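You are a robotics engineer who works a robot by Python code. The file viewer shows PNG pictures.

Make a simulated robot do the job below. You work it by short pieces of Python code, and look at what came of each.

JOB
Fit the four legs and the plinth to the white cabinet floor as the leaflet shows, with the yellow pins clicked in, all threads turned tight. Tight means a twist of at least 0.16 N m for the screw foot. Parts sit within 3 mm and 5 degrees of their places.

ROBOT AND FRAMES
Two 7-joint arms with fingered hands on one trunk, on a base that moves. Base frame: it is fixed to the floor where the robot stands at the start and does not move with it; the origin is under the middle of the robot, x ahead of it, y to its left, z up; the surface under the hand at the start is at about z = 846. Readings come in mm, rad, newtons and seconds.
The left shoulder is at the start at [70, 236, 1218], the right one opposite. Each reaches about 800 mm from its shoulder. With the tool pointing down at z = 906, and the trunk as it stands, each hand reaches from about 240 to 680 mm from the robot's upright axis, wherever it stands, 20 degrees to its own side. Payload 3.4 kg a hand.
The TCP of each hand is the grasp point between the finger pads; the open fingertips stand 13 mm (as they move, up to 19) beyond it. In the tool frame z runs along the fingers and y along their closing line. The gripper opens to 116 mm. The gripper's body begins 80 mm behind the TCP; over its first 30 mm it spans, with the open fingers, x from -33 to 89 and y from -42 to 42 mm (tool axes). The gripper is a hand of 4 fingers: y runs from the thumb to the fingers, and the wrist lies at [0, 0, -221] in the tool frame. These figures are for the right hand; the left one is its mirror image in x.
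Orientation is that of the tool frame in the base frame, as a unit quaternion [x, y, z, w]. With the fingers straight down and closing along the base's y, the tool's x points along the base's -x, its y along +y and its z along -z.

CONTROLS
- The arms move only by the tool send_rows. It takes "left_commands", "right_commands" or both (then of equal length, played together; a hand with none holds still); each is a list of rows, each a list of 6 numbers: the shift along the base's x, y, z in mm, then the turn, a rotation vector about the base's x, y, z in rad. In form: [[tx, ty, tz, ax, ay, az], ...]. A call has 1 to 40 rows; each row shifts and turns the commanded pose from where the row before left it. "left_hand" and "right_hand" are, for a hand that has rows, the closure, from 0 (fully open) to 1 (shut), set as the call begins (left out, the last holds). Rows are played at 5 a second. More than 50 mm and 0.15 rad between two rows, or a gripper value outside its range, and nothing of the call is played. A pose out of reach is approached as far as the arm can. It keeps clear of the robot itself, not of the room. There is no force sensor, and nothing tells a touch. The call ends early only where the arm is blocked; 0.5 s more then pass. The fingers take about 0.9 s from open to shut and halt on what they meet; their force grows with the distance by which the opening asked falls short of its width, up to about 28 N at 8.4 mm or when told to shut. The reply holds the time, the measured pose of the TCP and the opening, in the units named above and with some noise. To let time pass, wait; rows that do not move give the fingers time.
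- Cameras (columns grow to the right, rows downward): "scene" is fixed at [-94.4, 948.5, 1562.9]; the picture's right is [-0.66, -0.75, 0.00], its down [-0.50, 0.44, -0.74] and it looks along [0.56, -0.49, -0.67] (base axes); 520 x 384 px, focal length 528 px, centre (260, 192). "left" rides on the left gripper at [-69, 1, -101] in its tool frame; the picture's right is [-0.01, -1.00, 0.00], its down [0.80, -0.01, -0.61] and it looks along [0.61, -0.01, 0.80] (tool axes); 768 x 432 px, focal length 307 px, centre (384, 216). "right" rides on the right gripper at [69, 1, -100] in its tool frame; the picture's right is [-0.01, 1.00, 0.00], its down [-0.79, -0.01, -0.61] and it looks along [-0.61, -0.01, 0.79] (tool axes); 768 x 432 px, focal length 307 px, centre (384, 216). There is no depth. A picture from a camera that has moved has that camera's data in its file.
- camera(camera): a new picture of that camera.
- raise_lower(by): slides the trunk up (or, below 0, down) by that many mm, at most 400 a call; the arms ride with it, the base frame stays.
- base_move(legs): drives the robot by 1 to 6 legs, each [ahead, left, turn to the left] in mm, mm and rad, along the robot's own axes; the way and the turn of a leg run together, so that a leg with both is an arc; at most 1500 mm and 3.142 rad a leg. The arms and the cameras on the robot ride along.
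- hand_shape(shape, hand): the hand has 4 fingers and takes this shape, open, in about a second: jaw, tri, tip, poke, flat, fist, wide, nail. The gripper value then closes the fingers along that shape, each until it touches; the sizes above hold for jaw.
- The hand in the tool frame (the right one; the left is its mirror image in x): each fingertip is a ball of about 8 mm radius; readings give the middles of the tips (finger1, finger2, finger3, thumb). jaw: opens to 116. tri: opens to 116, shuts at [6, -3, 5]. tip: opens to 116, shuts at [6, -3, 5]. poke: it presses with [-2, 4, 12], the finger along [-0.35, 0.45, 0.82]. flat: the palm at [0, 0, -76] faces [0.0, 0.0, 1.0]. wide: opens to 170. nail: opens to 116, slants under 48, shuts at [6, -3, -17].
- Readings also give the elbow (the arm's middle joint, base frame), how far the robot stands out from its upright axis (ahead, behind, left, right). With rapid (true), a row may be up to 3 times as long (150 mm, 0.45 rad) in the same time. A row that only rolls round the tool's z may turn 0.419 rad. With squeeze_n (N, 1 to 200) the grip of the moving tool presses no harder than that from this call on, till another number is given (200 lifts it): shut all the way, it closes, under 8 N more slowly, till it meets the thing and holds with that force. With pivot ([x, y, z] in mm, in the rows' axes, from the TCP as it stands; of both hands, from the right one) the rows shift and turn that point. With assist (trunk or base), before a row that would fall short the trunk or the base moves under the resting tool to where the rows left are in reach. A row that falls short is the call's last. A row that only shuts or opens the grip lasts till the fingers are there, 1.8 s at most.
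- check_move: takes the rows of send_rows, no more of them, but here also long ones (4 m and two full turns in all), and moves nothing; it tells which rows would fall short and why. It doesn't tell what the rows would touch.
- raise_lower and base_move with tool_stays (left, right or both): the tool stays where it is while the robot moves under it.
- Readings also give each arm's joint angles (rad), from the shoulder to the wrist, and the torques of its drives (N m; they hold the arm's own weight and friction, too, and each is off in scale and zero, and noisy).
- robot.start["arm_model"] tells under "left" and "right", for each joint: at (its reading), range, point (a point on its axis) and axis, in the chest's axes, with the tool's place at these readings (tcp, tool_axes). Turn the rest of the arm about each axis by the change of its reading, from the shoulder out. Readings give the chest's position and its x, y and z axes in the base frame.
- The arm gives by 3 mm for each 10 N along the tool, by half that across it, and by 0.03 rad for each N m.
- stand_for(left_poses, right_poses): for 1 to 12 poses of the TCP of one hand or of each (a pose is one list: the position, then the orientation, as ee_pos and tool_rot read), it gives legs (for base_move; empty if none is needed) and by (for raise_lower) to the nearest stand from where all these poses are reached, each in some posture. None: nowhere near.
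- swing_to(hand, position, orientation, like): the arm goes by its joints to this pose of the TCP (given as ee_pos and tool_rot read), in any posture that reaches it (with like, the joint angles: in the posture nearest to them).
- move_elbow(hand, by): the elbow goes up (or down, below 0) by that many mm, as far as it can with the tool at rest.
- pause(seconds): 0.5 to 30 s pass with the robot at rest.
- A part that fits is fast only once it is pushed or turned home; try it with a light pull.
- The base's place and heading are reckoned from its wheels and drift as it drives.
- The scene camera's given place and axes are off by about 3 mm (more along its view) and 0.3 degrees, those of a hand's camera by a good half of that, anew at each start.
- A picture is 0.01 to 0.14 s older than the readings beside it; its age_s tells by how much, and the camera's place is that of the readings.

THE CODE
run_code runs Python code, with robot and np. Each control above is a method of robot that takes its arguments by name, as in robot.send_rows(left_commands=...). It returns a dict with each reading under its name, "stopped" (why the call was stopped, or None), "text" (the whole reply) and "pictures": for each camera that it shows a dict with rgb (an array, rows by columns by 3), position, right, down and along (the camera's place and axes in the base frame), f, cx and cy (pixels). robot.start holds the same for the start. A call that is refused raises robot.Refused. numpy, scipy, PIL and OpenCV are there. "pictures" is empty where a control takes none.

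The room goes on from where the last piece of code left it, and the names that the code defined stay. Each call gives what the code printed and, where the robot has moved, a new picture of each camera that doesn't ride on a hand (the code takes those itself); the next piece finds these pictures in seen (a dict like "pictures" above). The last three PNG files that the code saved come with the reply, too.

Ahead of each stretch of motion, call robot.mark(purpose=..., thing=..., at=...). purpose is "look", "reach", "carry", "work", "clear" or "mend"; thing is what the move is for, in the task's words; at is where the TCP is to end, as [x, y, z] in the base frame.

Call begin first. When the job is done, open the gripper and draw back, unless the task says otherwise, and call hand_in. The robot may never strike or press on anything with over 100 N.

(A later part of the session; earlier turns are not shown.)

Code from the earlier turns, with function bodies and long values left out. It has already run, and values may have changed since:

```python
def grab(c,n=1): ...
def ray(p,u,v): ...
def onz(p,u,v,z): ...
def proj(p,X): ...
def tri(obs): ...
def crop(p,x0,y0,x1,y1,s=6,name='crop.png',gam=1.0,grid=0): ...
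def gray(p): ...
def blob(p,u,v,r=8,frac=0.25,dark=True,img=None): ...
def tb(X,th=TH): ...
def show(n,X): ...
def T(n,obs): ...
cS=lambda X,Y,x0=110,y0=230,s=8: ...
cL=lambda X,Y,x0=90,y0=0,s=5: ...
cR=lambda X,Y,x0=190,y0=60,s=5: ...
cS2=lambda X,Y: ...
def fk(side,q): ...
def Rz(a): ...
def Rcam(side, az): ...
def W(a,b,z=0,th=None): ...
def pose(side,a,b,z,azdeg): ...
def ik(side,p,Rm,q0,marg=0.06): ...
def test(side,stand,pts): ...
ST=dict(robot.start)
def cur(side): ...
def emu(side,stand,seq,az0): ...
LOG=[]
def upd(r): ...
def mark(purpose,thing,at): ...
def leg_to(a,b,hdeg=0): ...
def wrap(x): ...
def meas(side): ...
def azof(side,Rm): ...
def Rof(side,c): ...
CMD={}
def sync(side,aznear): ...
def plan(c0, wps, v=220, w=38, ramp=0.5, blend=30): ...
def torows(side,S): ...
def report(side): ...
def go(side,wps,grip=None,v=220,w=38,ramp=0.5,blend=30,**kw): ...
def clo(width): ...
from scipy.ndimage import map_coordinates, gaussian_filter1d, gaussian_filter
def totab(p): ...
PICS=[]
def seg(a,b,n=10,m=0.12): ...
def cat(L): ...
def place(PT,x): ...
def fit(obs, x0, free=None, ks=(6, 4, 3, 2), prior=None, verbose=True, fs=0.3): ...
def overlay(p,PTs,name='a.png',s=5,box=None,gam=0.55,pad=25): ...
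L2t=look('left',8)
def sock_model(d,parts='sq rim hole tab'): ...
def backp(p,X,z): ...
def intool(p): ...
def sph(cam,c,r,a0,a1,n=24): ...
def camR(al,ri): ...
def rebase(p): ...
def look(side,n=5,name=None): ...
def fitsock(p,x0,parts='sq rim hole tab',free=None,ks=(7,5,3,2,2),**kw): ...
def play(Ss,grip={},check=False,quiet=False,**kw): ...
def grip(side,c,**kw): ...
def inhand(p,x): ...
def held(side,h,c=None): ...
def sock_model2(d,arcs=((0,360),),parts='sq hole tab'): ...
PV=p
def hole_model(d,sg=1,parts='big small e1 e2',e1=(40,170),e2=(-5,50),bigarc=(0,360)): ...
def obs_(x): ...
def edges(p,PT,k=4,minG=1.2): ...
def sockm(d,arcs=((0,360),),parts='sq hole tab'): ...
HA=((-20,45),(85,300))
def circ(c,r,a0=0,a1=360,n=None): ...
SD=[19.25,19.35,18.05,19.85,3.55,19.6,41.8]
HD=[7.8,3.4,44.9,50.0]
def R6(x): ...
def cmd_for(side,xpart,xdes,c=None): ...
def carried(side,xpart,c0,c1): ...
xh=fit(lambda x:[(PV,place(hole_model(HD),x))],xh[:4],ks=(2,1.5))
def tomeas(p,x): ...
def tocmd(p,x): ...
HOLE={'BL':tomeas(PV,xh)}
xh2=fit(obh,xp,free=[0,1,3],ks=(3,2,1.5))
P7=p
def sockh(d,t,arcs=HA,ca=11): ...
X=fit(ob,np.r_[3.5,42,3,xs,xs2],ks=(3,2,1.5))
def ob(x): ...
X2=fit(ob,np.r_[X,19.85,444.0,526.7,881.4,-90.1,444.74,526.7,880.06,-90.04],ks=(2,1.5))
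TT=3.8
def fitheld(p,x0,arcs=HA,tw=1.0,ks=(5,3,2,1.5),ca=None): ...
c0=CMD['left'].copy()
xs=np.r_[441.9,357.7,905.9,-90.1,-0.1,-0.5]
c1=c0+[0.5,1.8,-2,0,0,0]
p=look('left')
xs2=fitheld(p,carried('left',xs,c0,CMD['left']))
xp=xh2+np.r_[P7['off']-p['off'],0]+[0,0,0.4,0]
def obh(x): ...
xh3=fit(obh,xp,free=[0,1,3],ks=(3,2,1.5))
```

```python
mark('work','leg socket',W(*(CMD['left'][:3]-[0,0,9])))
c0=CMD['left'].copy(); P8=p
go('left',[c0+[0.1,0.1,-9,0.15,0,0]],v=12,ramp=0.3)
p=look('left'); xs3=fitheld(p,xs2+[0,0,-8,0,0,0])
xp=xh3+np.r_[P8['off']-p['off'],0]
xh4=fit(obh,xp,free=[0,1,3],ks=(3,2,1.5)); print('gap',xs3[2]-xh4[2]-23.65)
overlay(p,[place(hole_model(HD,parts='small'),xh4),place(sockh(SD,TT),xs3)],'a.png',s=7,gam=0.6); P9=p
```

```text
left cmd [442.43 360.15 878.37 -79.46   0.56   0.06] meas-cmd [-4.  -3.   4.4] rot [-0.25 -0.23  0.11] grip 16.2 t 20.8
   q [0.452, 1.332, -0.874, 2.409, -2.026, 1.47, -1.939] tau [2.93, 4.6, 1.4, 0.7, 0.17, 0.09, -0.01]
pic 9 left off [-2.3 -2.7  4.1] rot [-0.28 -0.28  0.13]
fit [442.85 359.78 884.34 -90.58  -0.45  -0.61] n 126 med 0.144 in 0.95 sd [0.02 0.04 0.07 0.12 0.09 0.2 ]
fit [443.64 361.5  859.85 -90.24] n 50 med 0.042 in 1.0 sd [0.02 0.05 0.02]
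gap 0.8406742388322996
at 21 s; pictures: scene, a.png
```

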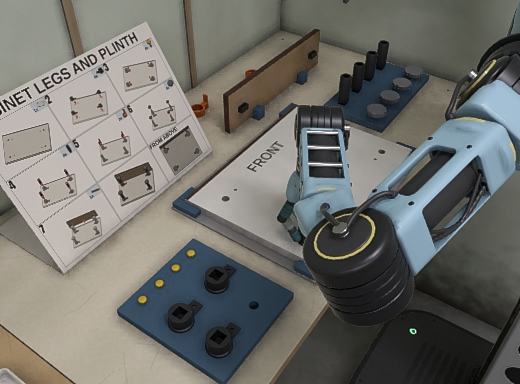

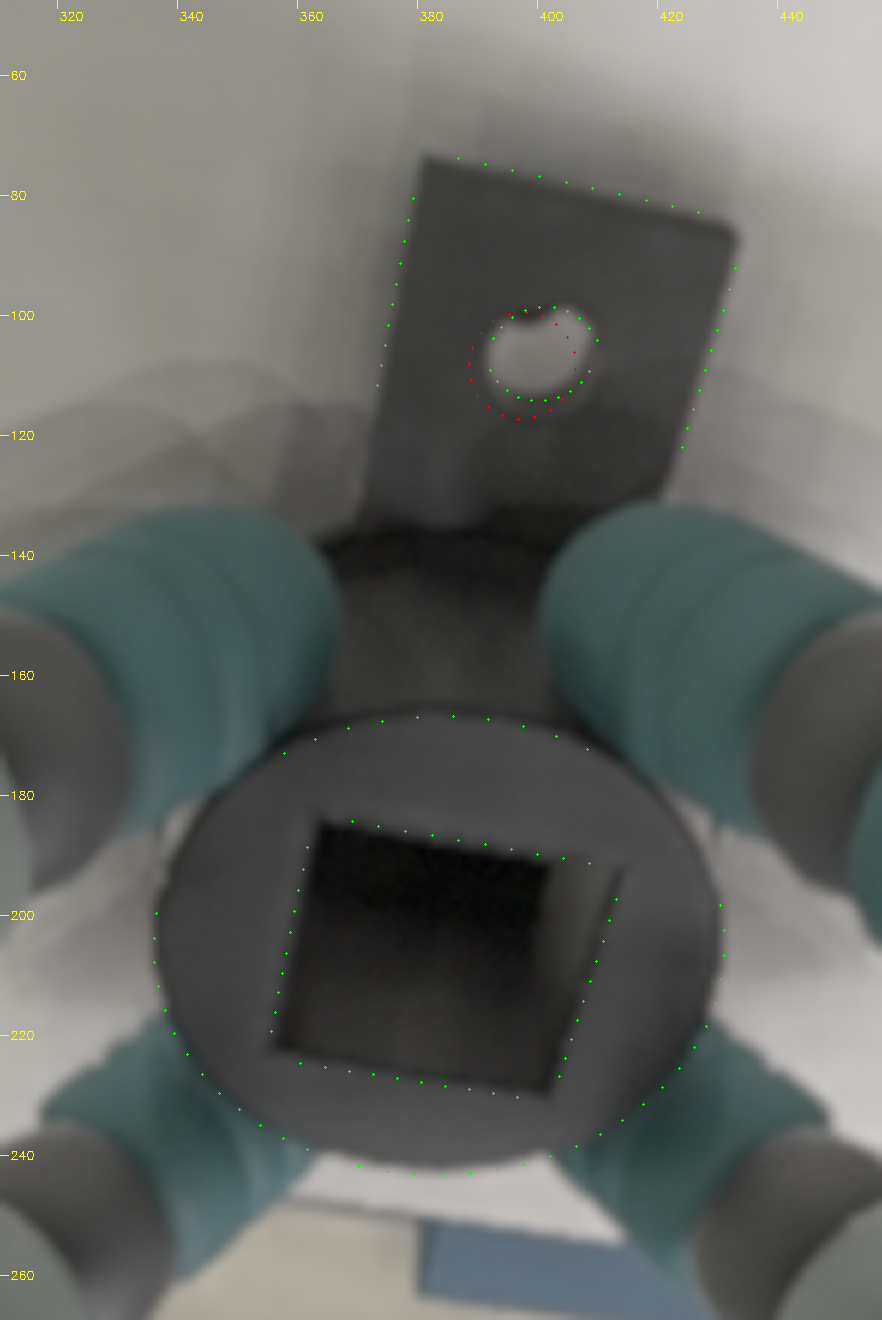

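```python
def wrench(side,stA,stB):
    q=np.array(stB[side+'_joint angles']); pp,RR,pts,axs=fk(side,q)
    J=np.r_[np.cross(axs,(pp-pts)/1000).T,axs.T]
    dt=np.array(stB[side+'_joint torques'])-np.array(stA[side+'_joint torques'])
    sd=np.array([.3,.3,.3,.25,.08,.1,.06])
    A=(J[:3].T)/sd[:,None]; F=np.linalg.lstsq(A,dt/sd,rcond=None)[0]
    return F   # force the hand exerts, chest axes
free0=LOG[-2]; print(wrench('left',free0,LOG[-1]))
mark('work','leg socket',W(*(CMD['left'][:3]+[0,0,7])))
go('left',[CMD['left']+[0,0,7,0,0,0]],v=15,ramp=0.3)
print(wrench('left',free0,LOG[-1]))
p=look('left'); xs4=fitheld(p,xs3+[0,0,6,0,0,0])
xp=xh3+np.r_[P8['off']-p['off'],0]
xh5=fit(obh,xp,free=[0,1,3],ks=(3,2,1.5)); print('gap',xs4[2]-xh5[2]-23.65)
overlay(p,[place(hole_model(HD,parts='small'),xh5),place(sockh(SD,TT),xs4)],'a.png',s=7,gam=0.6)
```

```text
[  0.661  -1.209 -10.585]
left cmd [442.43 360.15 885.37 -79.46   0.56   0.06] meas-cmd [-1.8 -2.4 -0.4] rot [-0.32 -0.15  0.11] grip 15.8 t 22.3
   q [0.457, 1.339, -0.867, 2.419, -2.016, 1.475, -1.936] tau [5.9, 6.01, 3.99, 1.82, 0.07, 0.39, 0.02]
[0.209 0.528 1.927]
pic 10 left off [-1.9 -3.1  0.5] rot [-0.31 -0.18  0.12]
fit [442.66 359.9  890.32 -90.62  -0.39  -1.02] n 133 med 0.235 in 0.84 sd [0.05 0.07 0.12 0.26 0.18 0.44]
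fit [443.61 359.48 863.46 -90.19] n 50 med 0.061 in 1.0 sd [0.03 0.08 0.03]
gap 3.2137175707875727
at 22 s; pictures: scene, a.png
```

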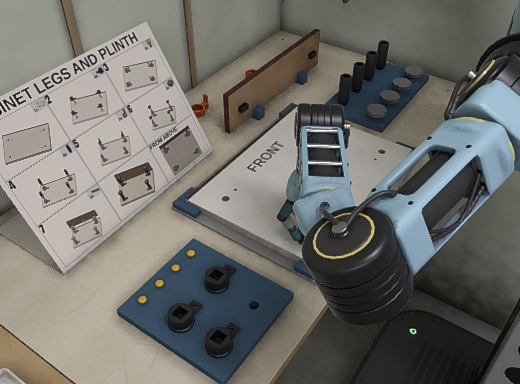

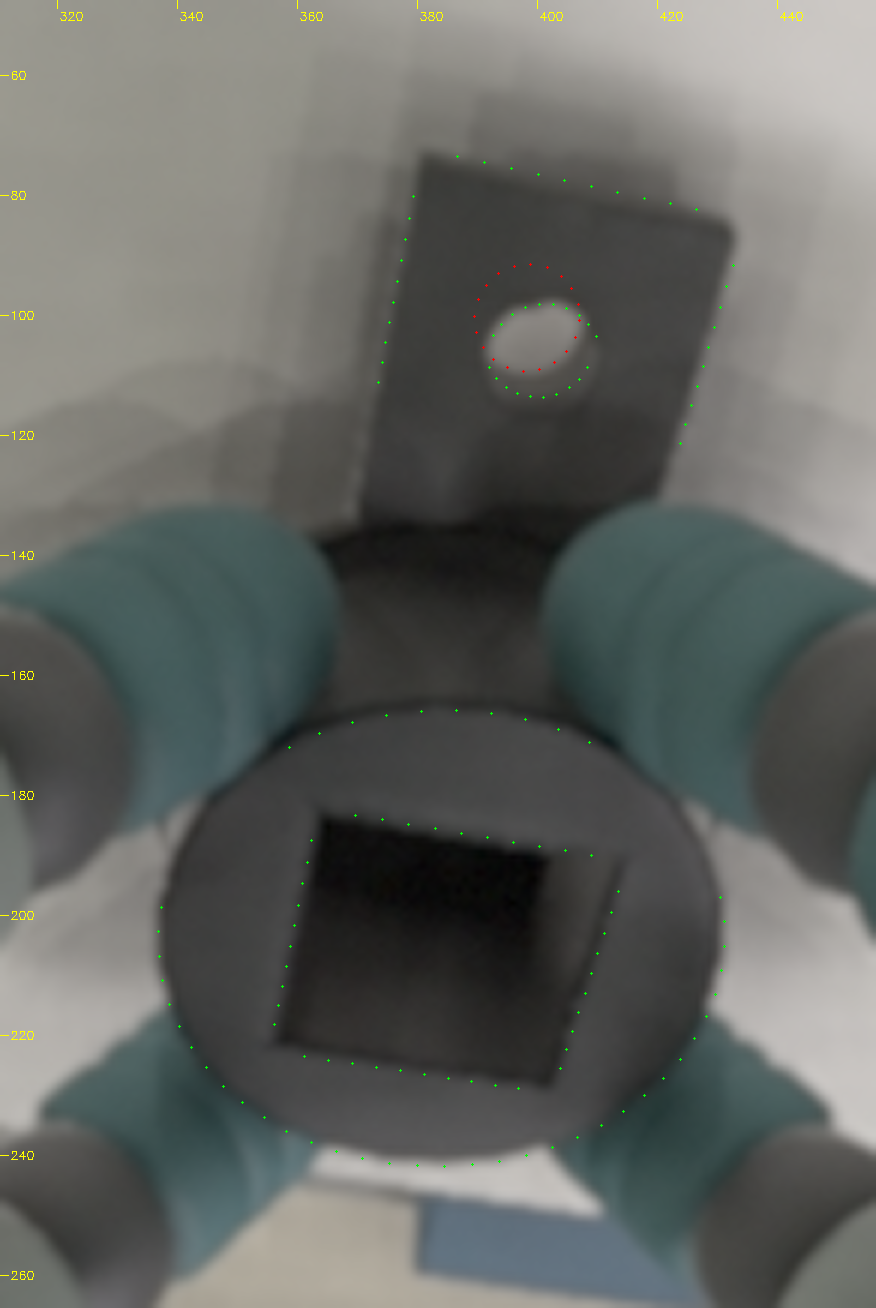

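```python
TT=3.2
mark('work','leg socket',W(*(CMD['left'][:3]-[0,0,12])))
c0=CMD['left'].copy()
go('left',[dict(c=c0+[0.2,0,-2,0.5,0,0],r=0.5),c0+[0.2,0,-12,0.5,0,0]],v=15,ramp=0.3)
print(wrench('left',free0,LOG[-1]))
p=look('left'); xs5=fitheld(p,xs3+[0,0,-4,0.4,0,0])
def gapest(p,xs,name,sg=1,e1=(105,160),e2=(28,58)):
    # board height such that its hole lies under the socket's peg
    bot=np.array(xs[:3])+R6(xs)@[0,0,-23.0]
    f=lambda x:[(p,place(hole_model(HD,sg,parts='e1 e2',e1=e1,e2=e2),x))]
    xh=fit(f,[bot[0],bot[1],bot[2]-0.5,xs[3]],ks=(6,4,2,1.5),prior=lambda x:1.0*(x[:2]-bot[:2]),verbose=False)
    print(name,'board',np.round(xh,2),'peg',np.round(bot,2),'gap',round(bot[2]-xh[2],2),'yaw err',round(xs[3]-xh[3],2)); return xh
gapest(P9,xs3,'12N'); gapest(p,xs5,'now')
overlay(p,[place(sockh(SD,TT),xs5)],'a.png',s=7,gam=0.6); P11=p
```

```text
left cmd [442.63 360.15 873.37 -78.96   0.56   0.06] meas-cmd [-2.3 -2.1  8.7] rot [ 0.08 -0.07  0.02] grip 18.1 t 23.9
   q [0.454, 1.321, -0.876, 2.4, -2.032, 1.478, -1.937] tau [0.96, 4.15, -0.39, -1.16, -0.07, -0.17, 0.02]
[  2.445  -1.438 -21.439]
pic 11 left off [-1.8 -2.1  8.9] rot [ 0.   -0.16 -0.05]
fit [442.97 359.55 880.51 -90.36  -0.68  -0.7 ] n 126 med 0.13 in 0.87 sd [0.02 0.03 0.05 0.1  0.08 0.17]
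12N board [443.26 359.68 859.27 -90.16] peg [443.09 359.6  861.34] gap 2.07 yaw err -0.42
now board [443.52 359.37 855.58 -90.2 ] peg [443.25 359.28 857.52] gap 1.94 yaw err -0.16
at 24 s; pictures: scene, a.png
```

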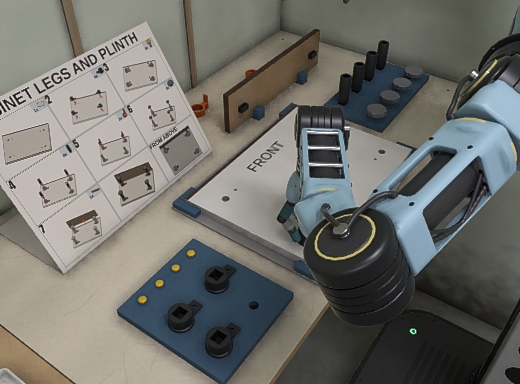

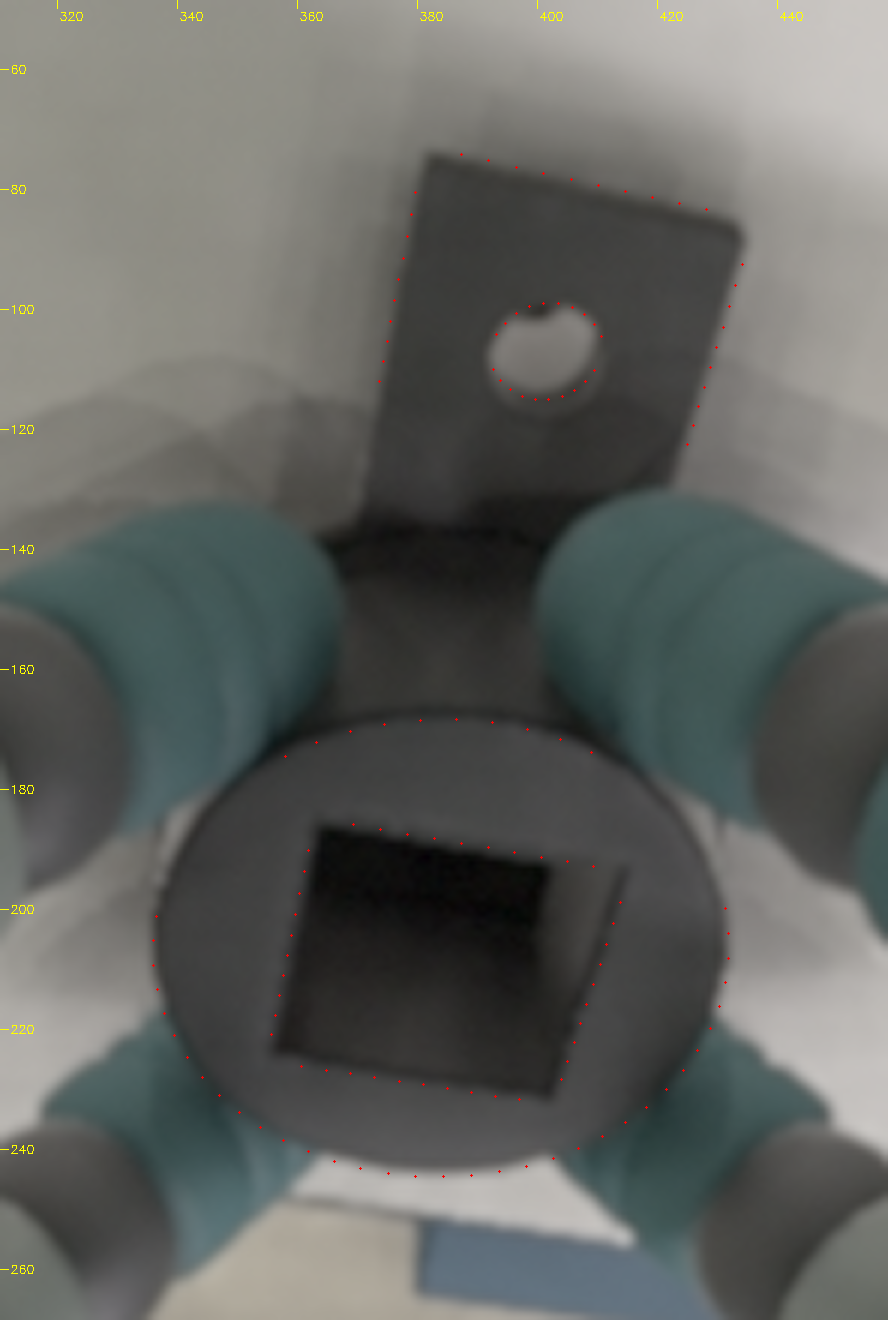

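```python
xa=gapest(P11,xs5,'now')
overlay(P11,[place(hole_model(HD,1,parts='e1 e2',e1=(-20,170),e2=(-20,58)),xa)],'a.png',box=[0,150,260,260],s=6,gam=0.9)
overlay(P11,[place(hole_model(HD,1,parts='e1 e2',e1=(-40,170),e2=(-40,58)),xa)],'b.png',box=[340,20,600,290],s=5,gam=0.9)
overlay(PV,[place(hole_model(HD,1),xh)],'c.png',box=[0,90,300,180],s=5,gam=0.9)
```

```text
now board [443.52 359.37 855.58 -90.2 ] peg [443.25 359.28 857.52] gap 1.94 yaw err -0.16
at 24 s; pictures: a.png, b.png, c.png
```

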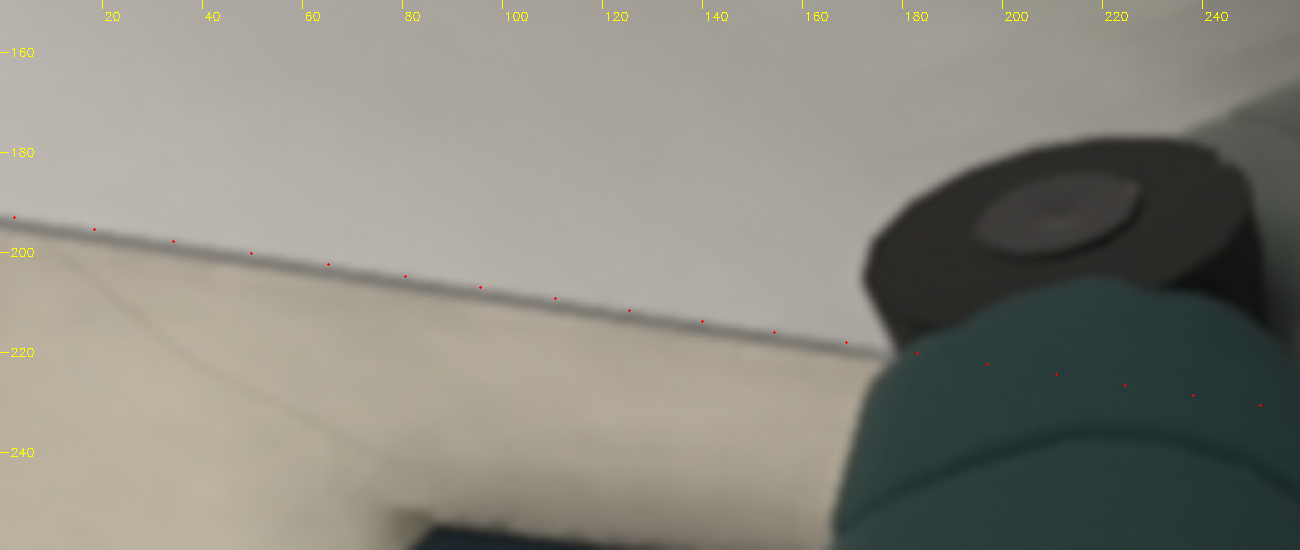

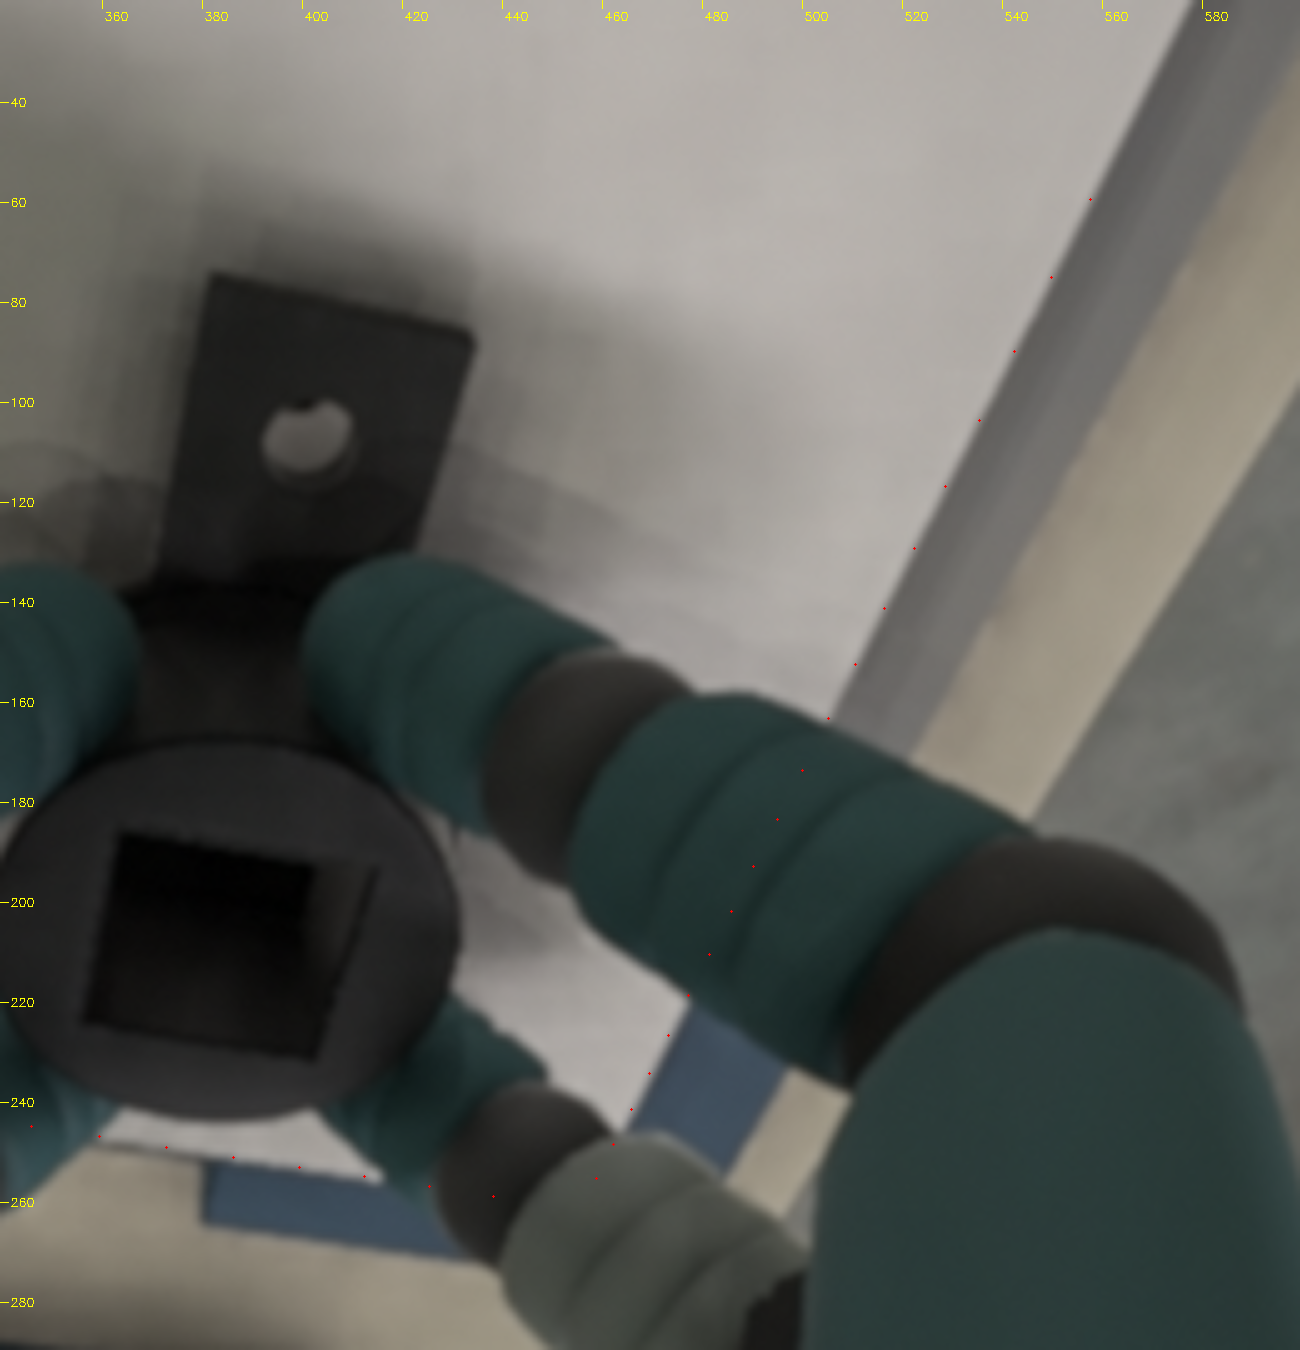

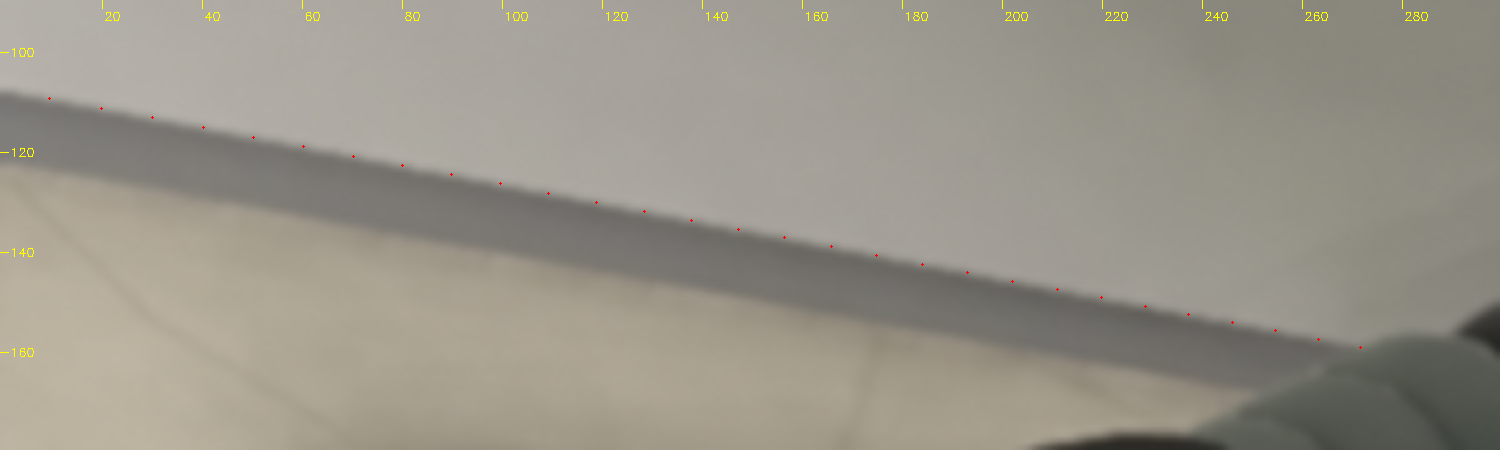

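```python
TT=4.0; SD[3]=20.0
mark('work','leg socket',W(*(CMD['left'][:3]+[0,0,11.5])))
go('left',[CMD['left']+[0,0,11.5,0,0,0]],v=20,ramp=0.3)
print(wrench('left',free0,LOG[-1]))
p=look('left'); xs6=fitheld(p,xs4)
gapest(p,xs6,'pull')
overlay(p,[place(sockh(SD,TT),xs6)],'a.png',s=5,gam=0.6)
```

```text
left cmd [442.63 360.15 884.87 -78.96   0.56   0.06] meas-cmd [-1.8 -1.7  1. ] rot [-0.07  0.09 -0.14] grip 18.1 t 25.2
   q [0.459, 1.33, -0.869, 2.412, -2.018, 1.485, -1.932] tau [6.12, 5.84, 4.19, 2.14, 0.17, 0.2, 0.03]
[ 0.258 -0.324  2.79 ]
pic 12 left off [-1.8 -2.4  1.2] rot [-0.08  0.07 -0.12]
fit [442.88 359.84 890.47 -89.89  -0.62  -0.66] n 133 med 0.196 in 0.85 sd [0.04 0.06 0.1  0.19 0.14 0.33]
pull board [444.65 359.62 865.97 -90.22] peg [443.14 359.59 867.48] gap 1.5 yaw err 0.33
at 25 s; pictures: scene, a.png
```

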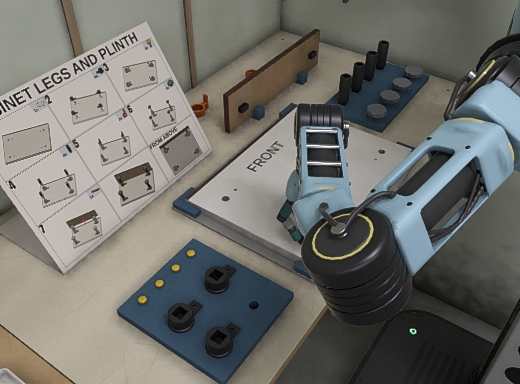

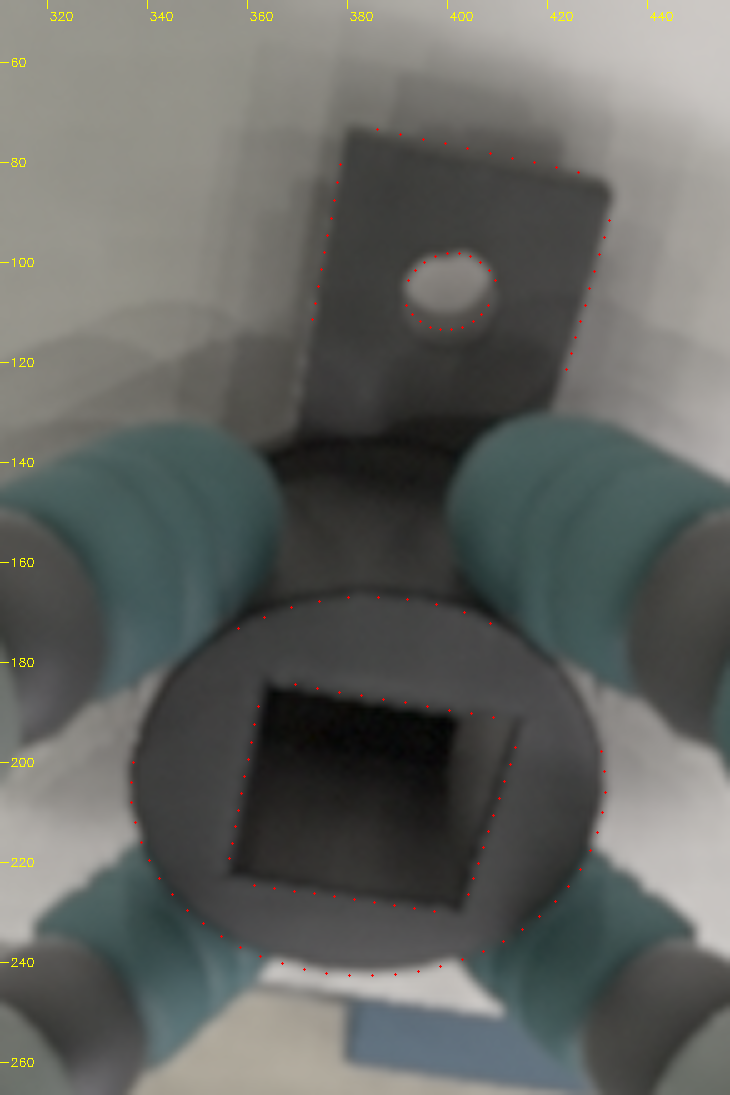

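```python
mark('carry','leg socket',W(*(CMD['left'][:3]-[0,0,5])))
go('left',[CMD['left']+[0,0,-5,-0.2,0,0]],v=15,ramp=0.3,quiet=True)
mark('clear','leg socket',W(*(CMD['left'][:3])))
grip('left',clo(46))
p=look('left'); xs7=fitheld(p,xs6+[0,0,-5,0,0,0],arcs=((0,360),),tw=3)
gapest(p,xs7,'released')
overlay(p,[place(sockh(SD,TT,((0,360),)),xs7)],'a.png',s=6,gam=0.6)
```

```text
left cmd [442.63 360.15 879.87 -79.16   0.56   0.06] meas-cmd [-2.9 -3.3 -0.3] rot [-0.07  0.09  0.06] grip 46.0 t 27.4
   q [0.45, 1.325, -0.878, 2.405, -2.032, 1.477, -1.934] tau [6.05, 4.61, 4.04, 1.85, 0.05, -0.01, 0.02]
pic 13 left off [-2.5 -2.8  0.1] rot [-0.08  0.06  0.05]
fit [443.49 359.07 888.15 -89.45  -0.6   -0.58] n 152 med 0.174 in 0.83 sd [0.03 0.04 0.06 0.09 0.09 0.15]
released board [443.92 358.91 863.25 -90.28] peg [443.72 358.82 865.15] gap 1.9 yaw err 0.82
at 27 s; pictures: scene, a.png
```

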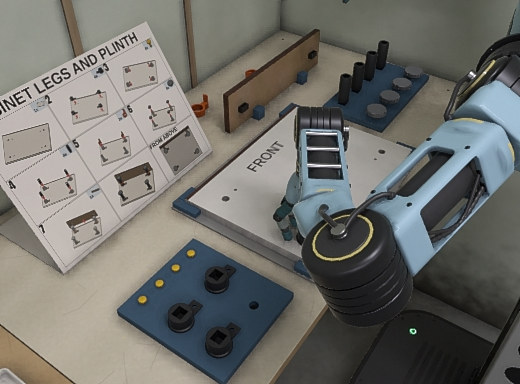

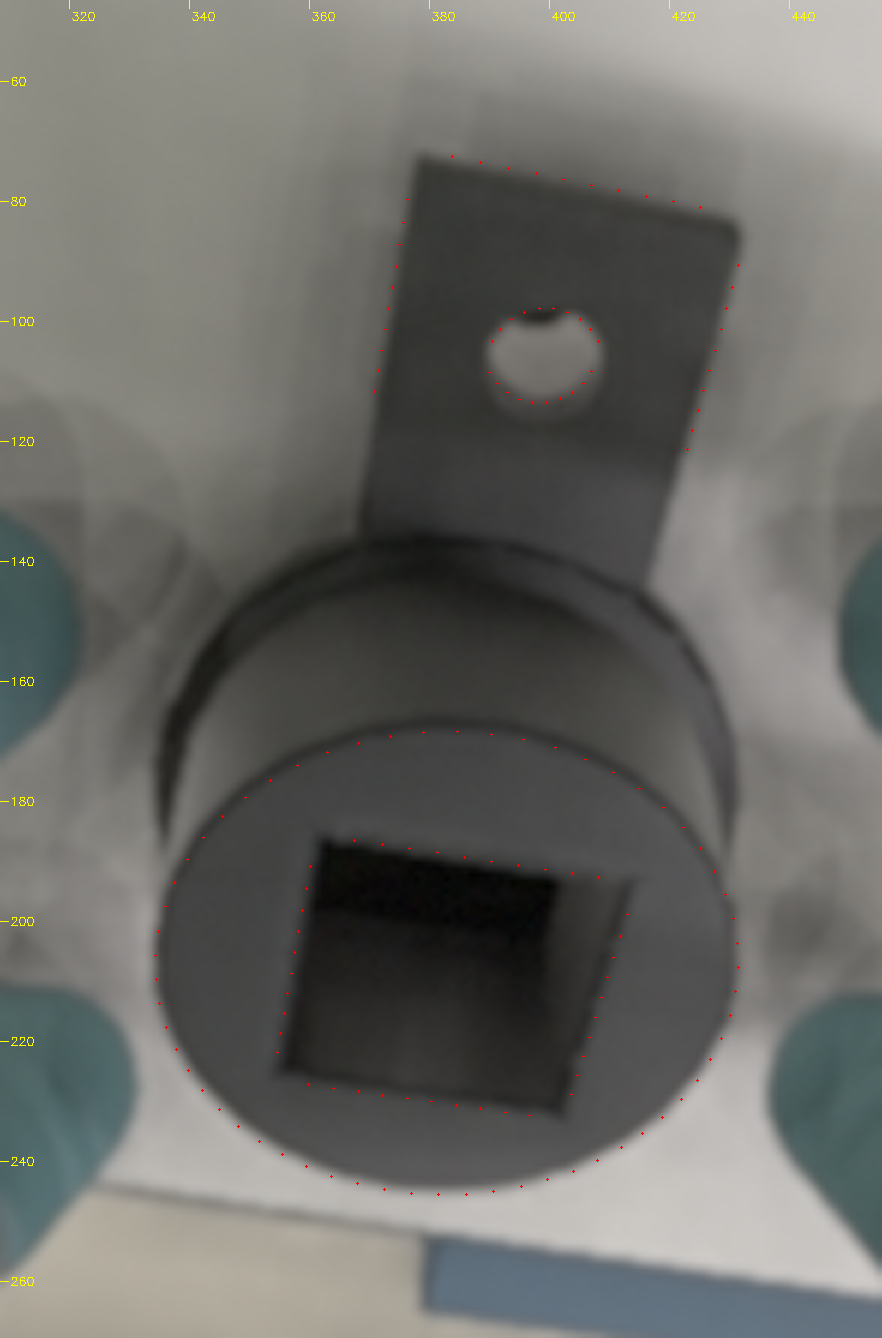

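```python
SOCK={'BL':tomeas(p,xs7)}
TR={'A':np.array([515.7,524.3,880.5,-90.]),'C':np.array([515.7,615.3,880.5,-90.]),'D':np.array([440.7,615.3,880.5,-90.])}
OFF=np.array([-3,-2.6,0.4])
def sock_free(p,x0,ks=(9,6,4,2,1.5),parts='sq hole tab'):
    return fit(lambda x:[(p,place(sockm(SD,((0,360),),parts),x))],x0[:4],ks=ks,prior=lambda x:np.array([1.0*(x[2]-x0[2])]))
def pick_socket(name,az,first):
    t=TR[name][:3]-OFF
    mark('reach','leg socket',W(t[0],t[1],877))
    go('left',first+[[t[0],t[1],903,az,0,0]],blend=30)
    p=look('left'); x=sock_free(p,tocmd(p,TR[name]))
    overlay(p,[place(sockm(SD),x)],'a.png',s=4,pad=60)
    return p,x
c=CMD['left']; t=TR['A'][:3]-OFF
p,xA=pick_socket('A',-72,[dict(c=[c[0],c[1],925],v=120,r=20),dict(c=[t[0],t[1],925,-72,0,0],r=18)])
```

```text
left cmd [518.7 526.9 903.  -72.    0.    0. ] meas-cmd [-2.7 -0.6 -1.2] rot [-0.32 -0.01  0.1 ] grip 46.1 t 29.7
   q [0.48, 1.564, -0.766, 1.937, -1.679, 1.3, -2.436] tau [6.07, 8.12, 5.21, 0.47, 0.01, -0.05, 0.03]
pic 14 left off [-2.4  0.4 -0.9] rot [-0.32 -0.04  0.11]
fit [520.01 524.88 881.87 -90.18] n 144 med 0.209 in 0.85 sd [0.04 0.07 0.16 0.08]
at 30 s; pictures: scene, a.png
```

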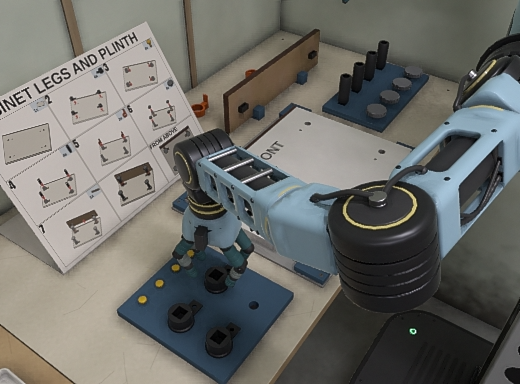

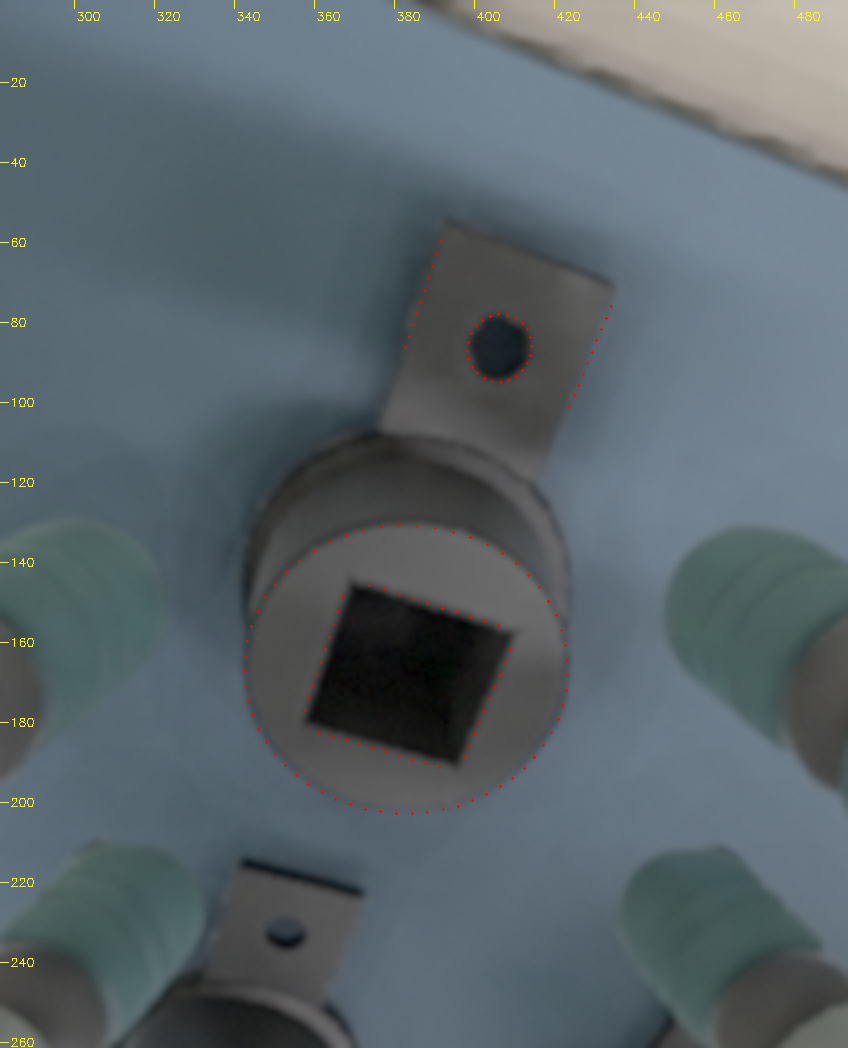

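```python
def grasp_socket(x):
    az=CMD['left'][3]; t=np.array(x[:3])-Rz(np.radians(az))@[0.3,0.3,4.0]
    go('left',[dict(c=[t[0],t[1],t[2]+16],r=6),t],v=70,quiet=True)
    grip('left',1.0,squeeze_n=10)
    p=look('left'); xs=fitheld(p,np.r_[x[:4],0,0],ks=(9,6,4,2,1.5),tw=2); print('inhand',inhand(p,xs),ST['left_fingertips'])
    overlay(p,[place(sockh(SD,TT),xs)],'a.png',s=4,pad=30)
    return p,xs
def carry_socket(xs,hole,yaw,view,via=[]):
    c0=CMD['left'].copy(); az=c0[3]+yaw-xs[3]
    mark('carry','leg socket',W(hole[0],hole[1],883))
    go('left',[dict(c=[c0[0],c0[1],c0[2]+17],v=50,r=3),dict(c=[c0[0],c0[1],925],r=22)]+via+[[hole[0]+view[0],hole[1]+view[1],914,az,0.3,0]])
    p=look('left',name='b.png'); xs2=fitheld(p,carried('left',xs,c0,CMD['left']),tw=2)
    return p,xs2
PA,xs=grasp_socket(xA)
HOLE['FL']=HOLE['BL']+[185,0,0,0]
```

```text
left cmd [519.63 525.07 877.87 -72.     0.     0.  ] meas-cmd [-1.5 -1.3 -2. ] rot [-0.24 -0.09  0.1 ] grip 14.6 t 33.3
   q [0.452, 1.511, -0.791, 1.908, -1.738, 1.267, -2.424] tau [6.74, 7.4, 5.41, 0.94, 0.26, -0.06, 0.03]
pic 15 left off [-1.  -1.7 -1.7] rot [-0.24 -0.15  0.14]
fit [519.11 525.56 882.33 -85.88  -0.72   0.63] n 121 med 0.193 in 0.82 sd [0.04 0.06 0.1  0.24 0.15 0.37]
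inhand [ -0.623  -0.343   4.456 -13.877] [[-19.2, 13.2, 4.1], [19.3, 15.6, 5.0], [18.8, -15.3, 3.6], [-18.4, -12.3, 2.1]]
at 33 s; pictures: scene, a.png
```

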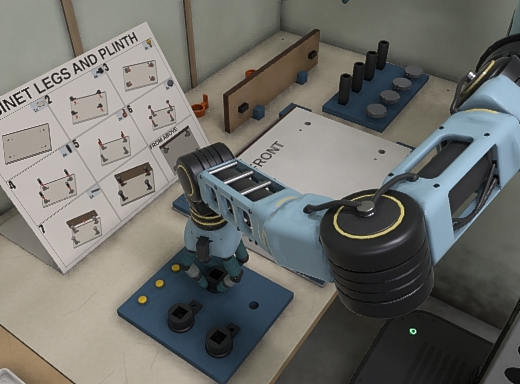

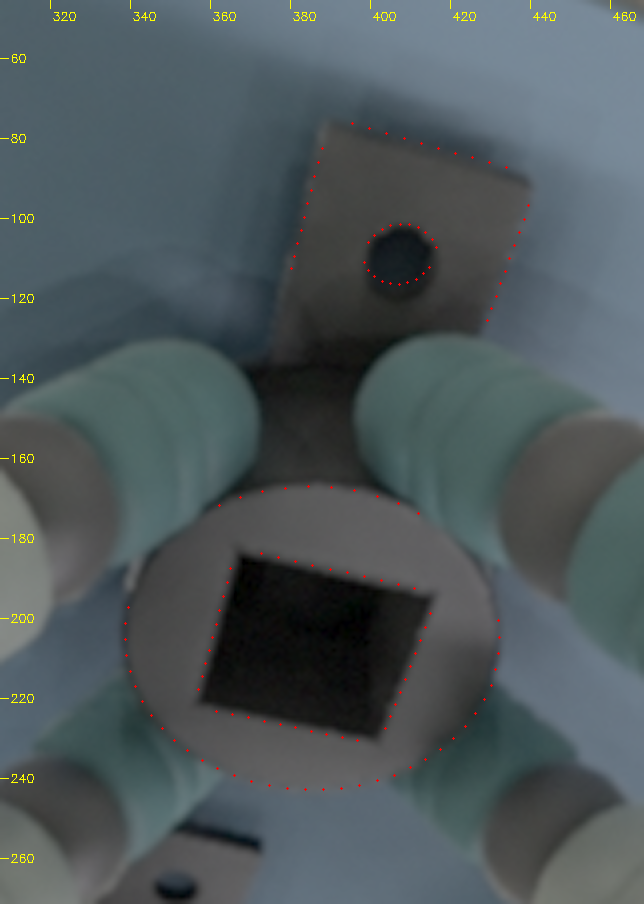

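```python
p,xs=carry_socket(xs,HOLE['FL'][:3]-[-1.5,-2,0],-90.15,(20,22))
def find_hole(p,x0,sg,e1,e2,parts='big small e1 e2'):
    # coarse: dark blob of the big hole
    u,v=proj(p,x0[:3]); g=gray(p); 
    f=lambda x:[(p,place(hole_model(HD,sg,parts=parts,e1=e1,e2=e2),x))]
    best=None
    gs=gaussian_filter(g,1.0)
    ring=hole_model([HD[0]+1.0,HD[1]+1.0,0,0],parts='big small'); rin=hole_model([HD[0]-1.0,HD[1]-1.0,0,0],parts='big small')
    for da in np.arange(-5,5.1,0.5):
        for db in np.arange(-5,5.1,0.5):
            x=np.array(x0)+[da,db,0,0]; a=proj(p,place(ring,x)[0]); b=proj(p,place(rin,x)[0])
            sc=np.sqrt(np.clip(map_coordinates(gs,a.T[::-1],order=1,mode='nearest')-map_coordinates(gs,b.T[::-1],order=1,mode='nearest'),0,None)).sum()
            if best is None or sc>best[0]: best=(sc,x)
    x=fit(f,best[1],ks=(2.5,2,1.5)); return x,f(x)[0][1]
xh,PT=find_hole(p,tocmd(p,HOLE['FL']),-1,(60,150),(25,65))
print(tomeas(p,xh))
overlay(p,[PT,place(sockh(SD,TT),xs)],'a.png',gam=0.7); PV=p
```

```text
left cmd [648.36 380.95 914.   -76.27   0.3    0.  ] meas-cmd [-3.6 -2.6  1.6] rot [-0.06  0.4   0.01] grip 13.8 t 35.6
   q [0.908, 0.812, -0.897, 1.569, -2.018, 1.719, -2.323] tau [12.97, 2.36, 5.07, 2.14, -0.02, -0.09, 0.04]
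pic 16 left off [-3.2 -2.7  2.2] rot [0.01 0.33 0.09]
fit [647.13 381.63 918.41 -89.85  -1.11   0.44] n 133 med 0.21 in 0.86 sd [0.04 0.07 0.12 0.25 0.16 0.38]
fit [629.75 359.07 863.09 -90.06] n 57 med 0.077 in 0.93 sd [0.03 0.02 0.11 0.02]
[626.512 356.338 865.271 -90.056]
at 36 s; pictures: scene, b.png, a.png
```

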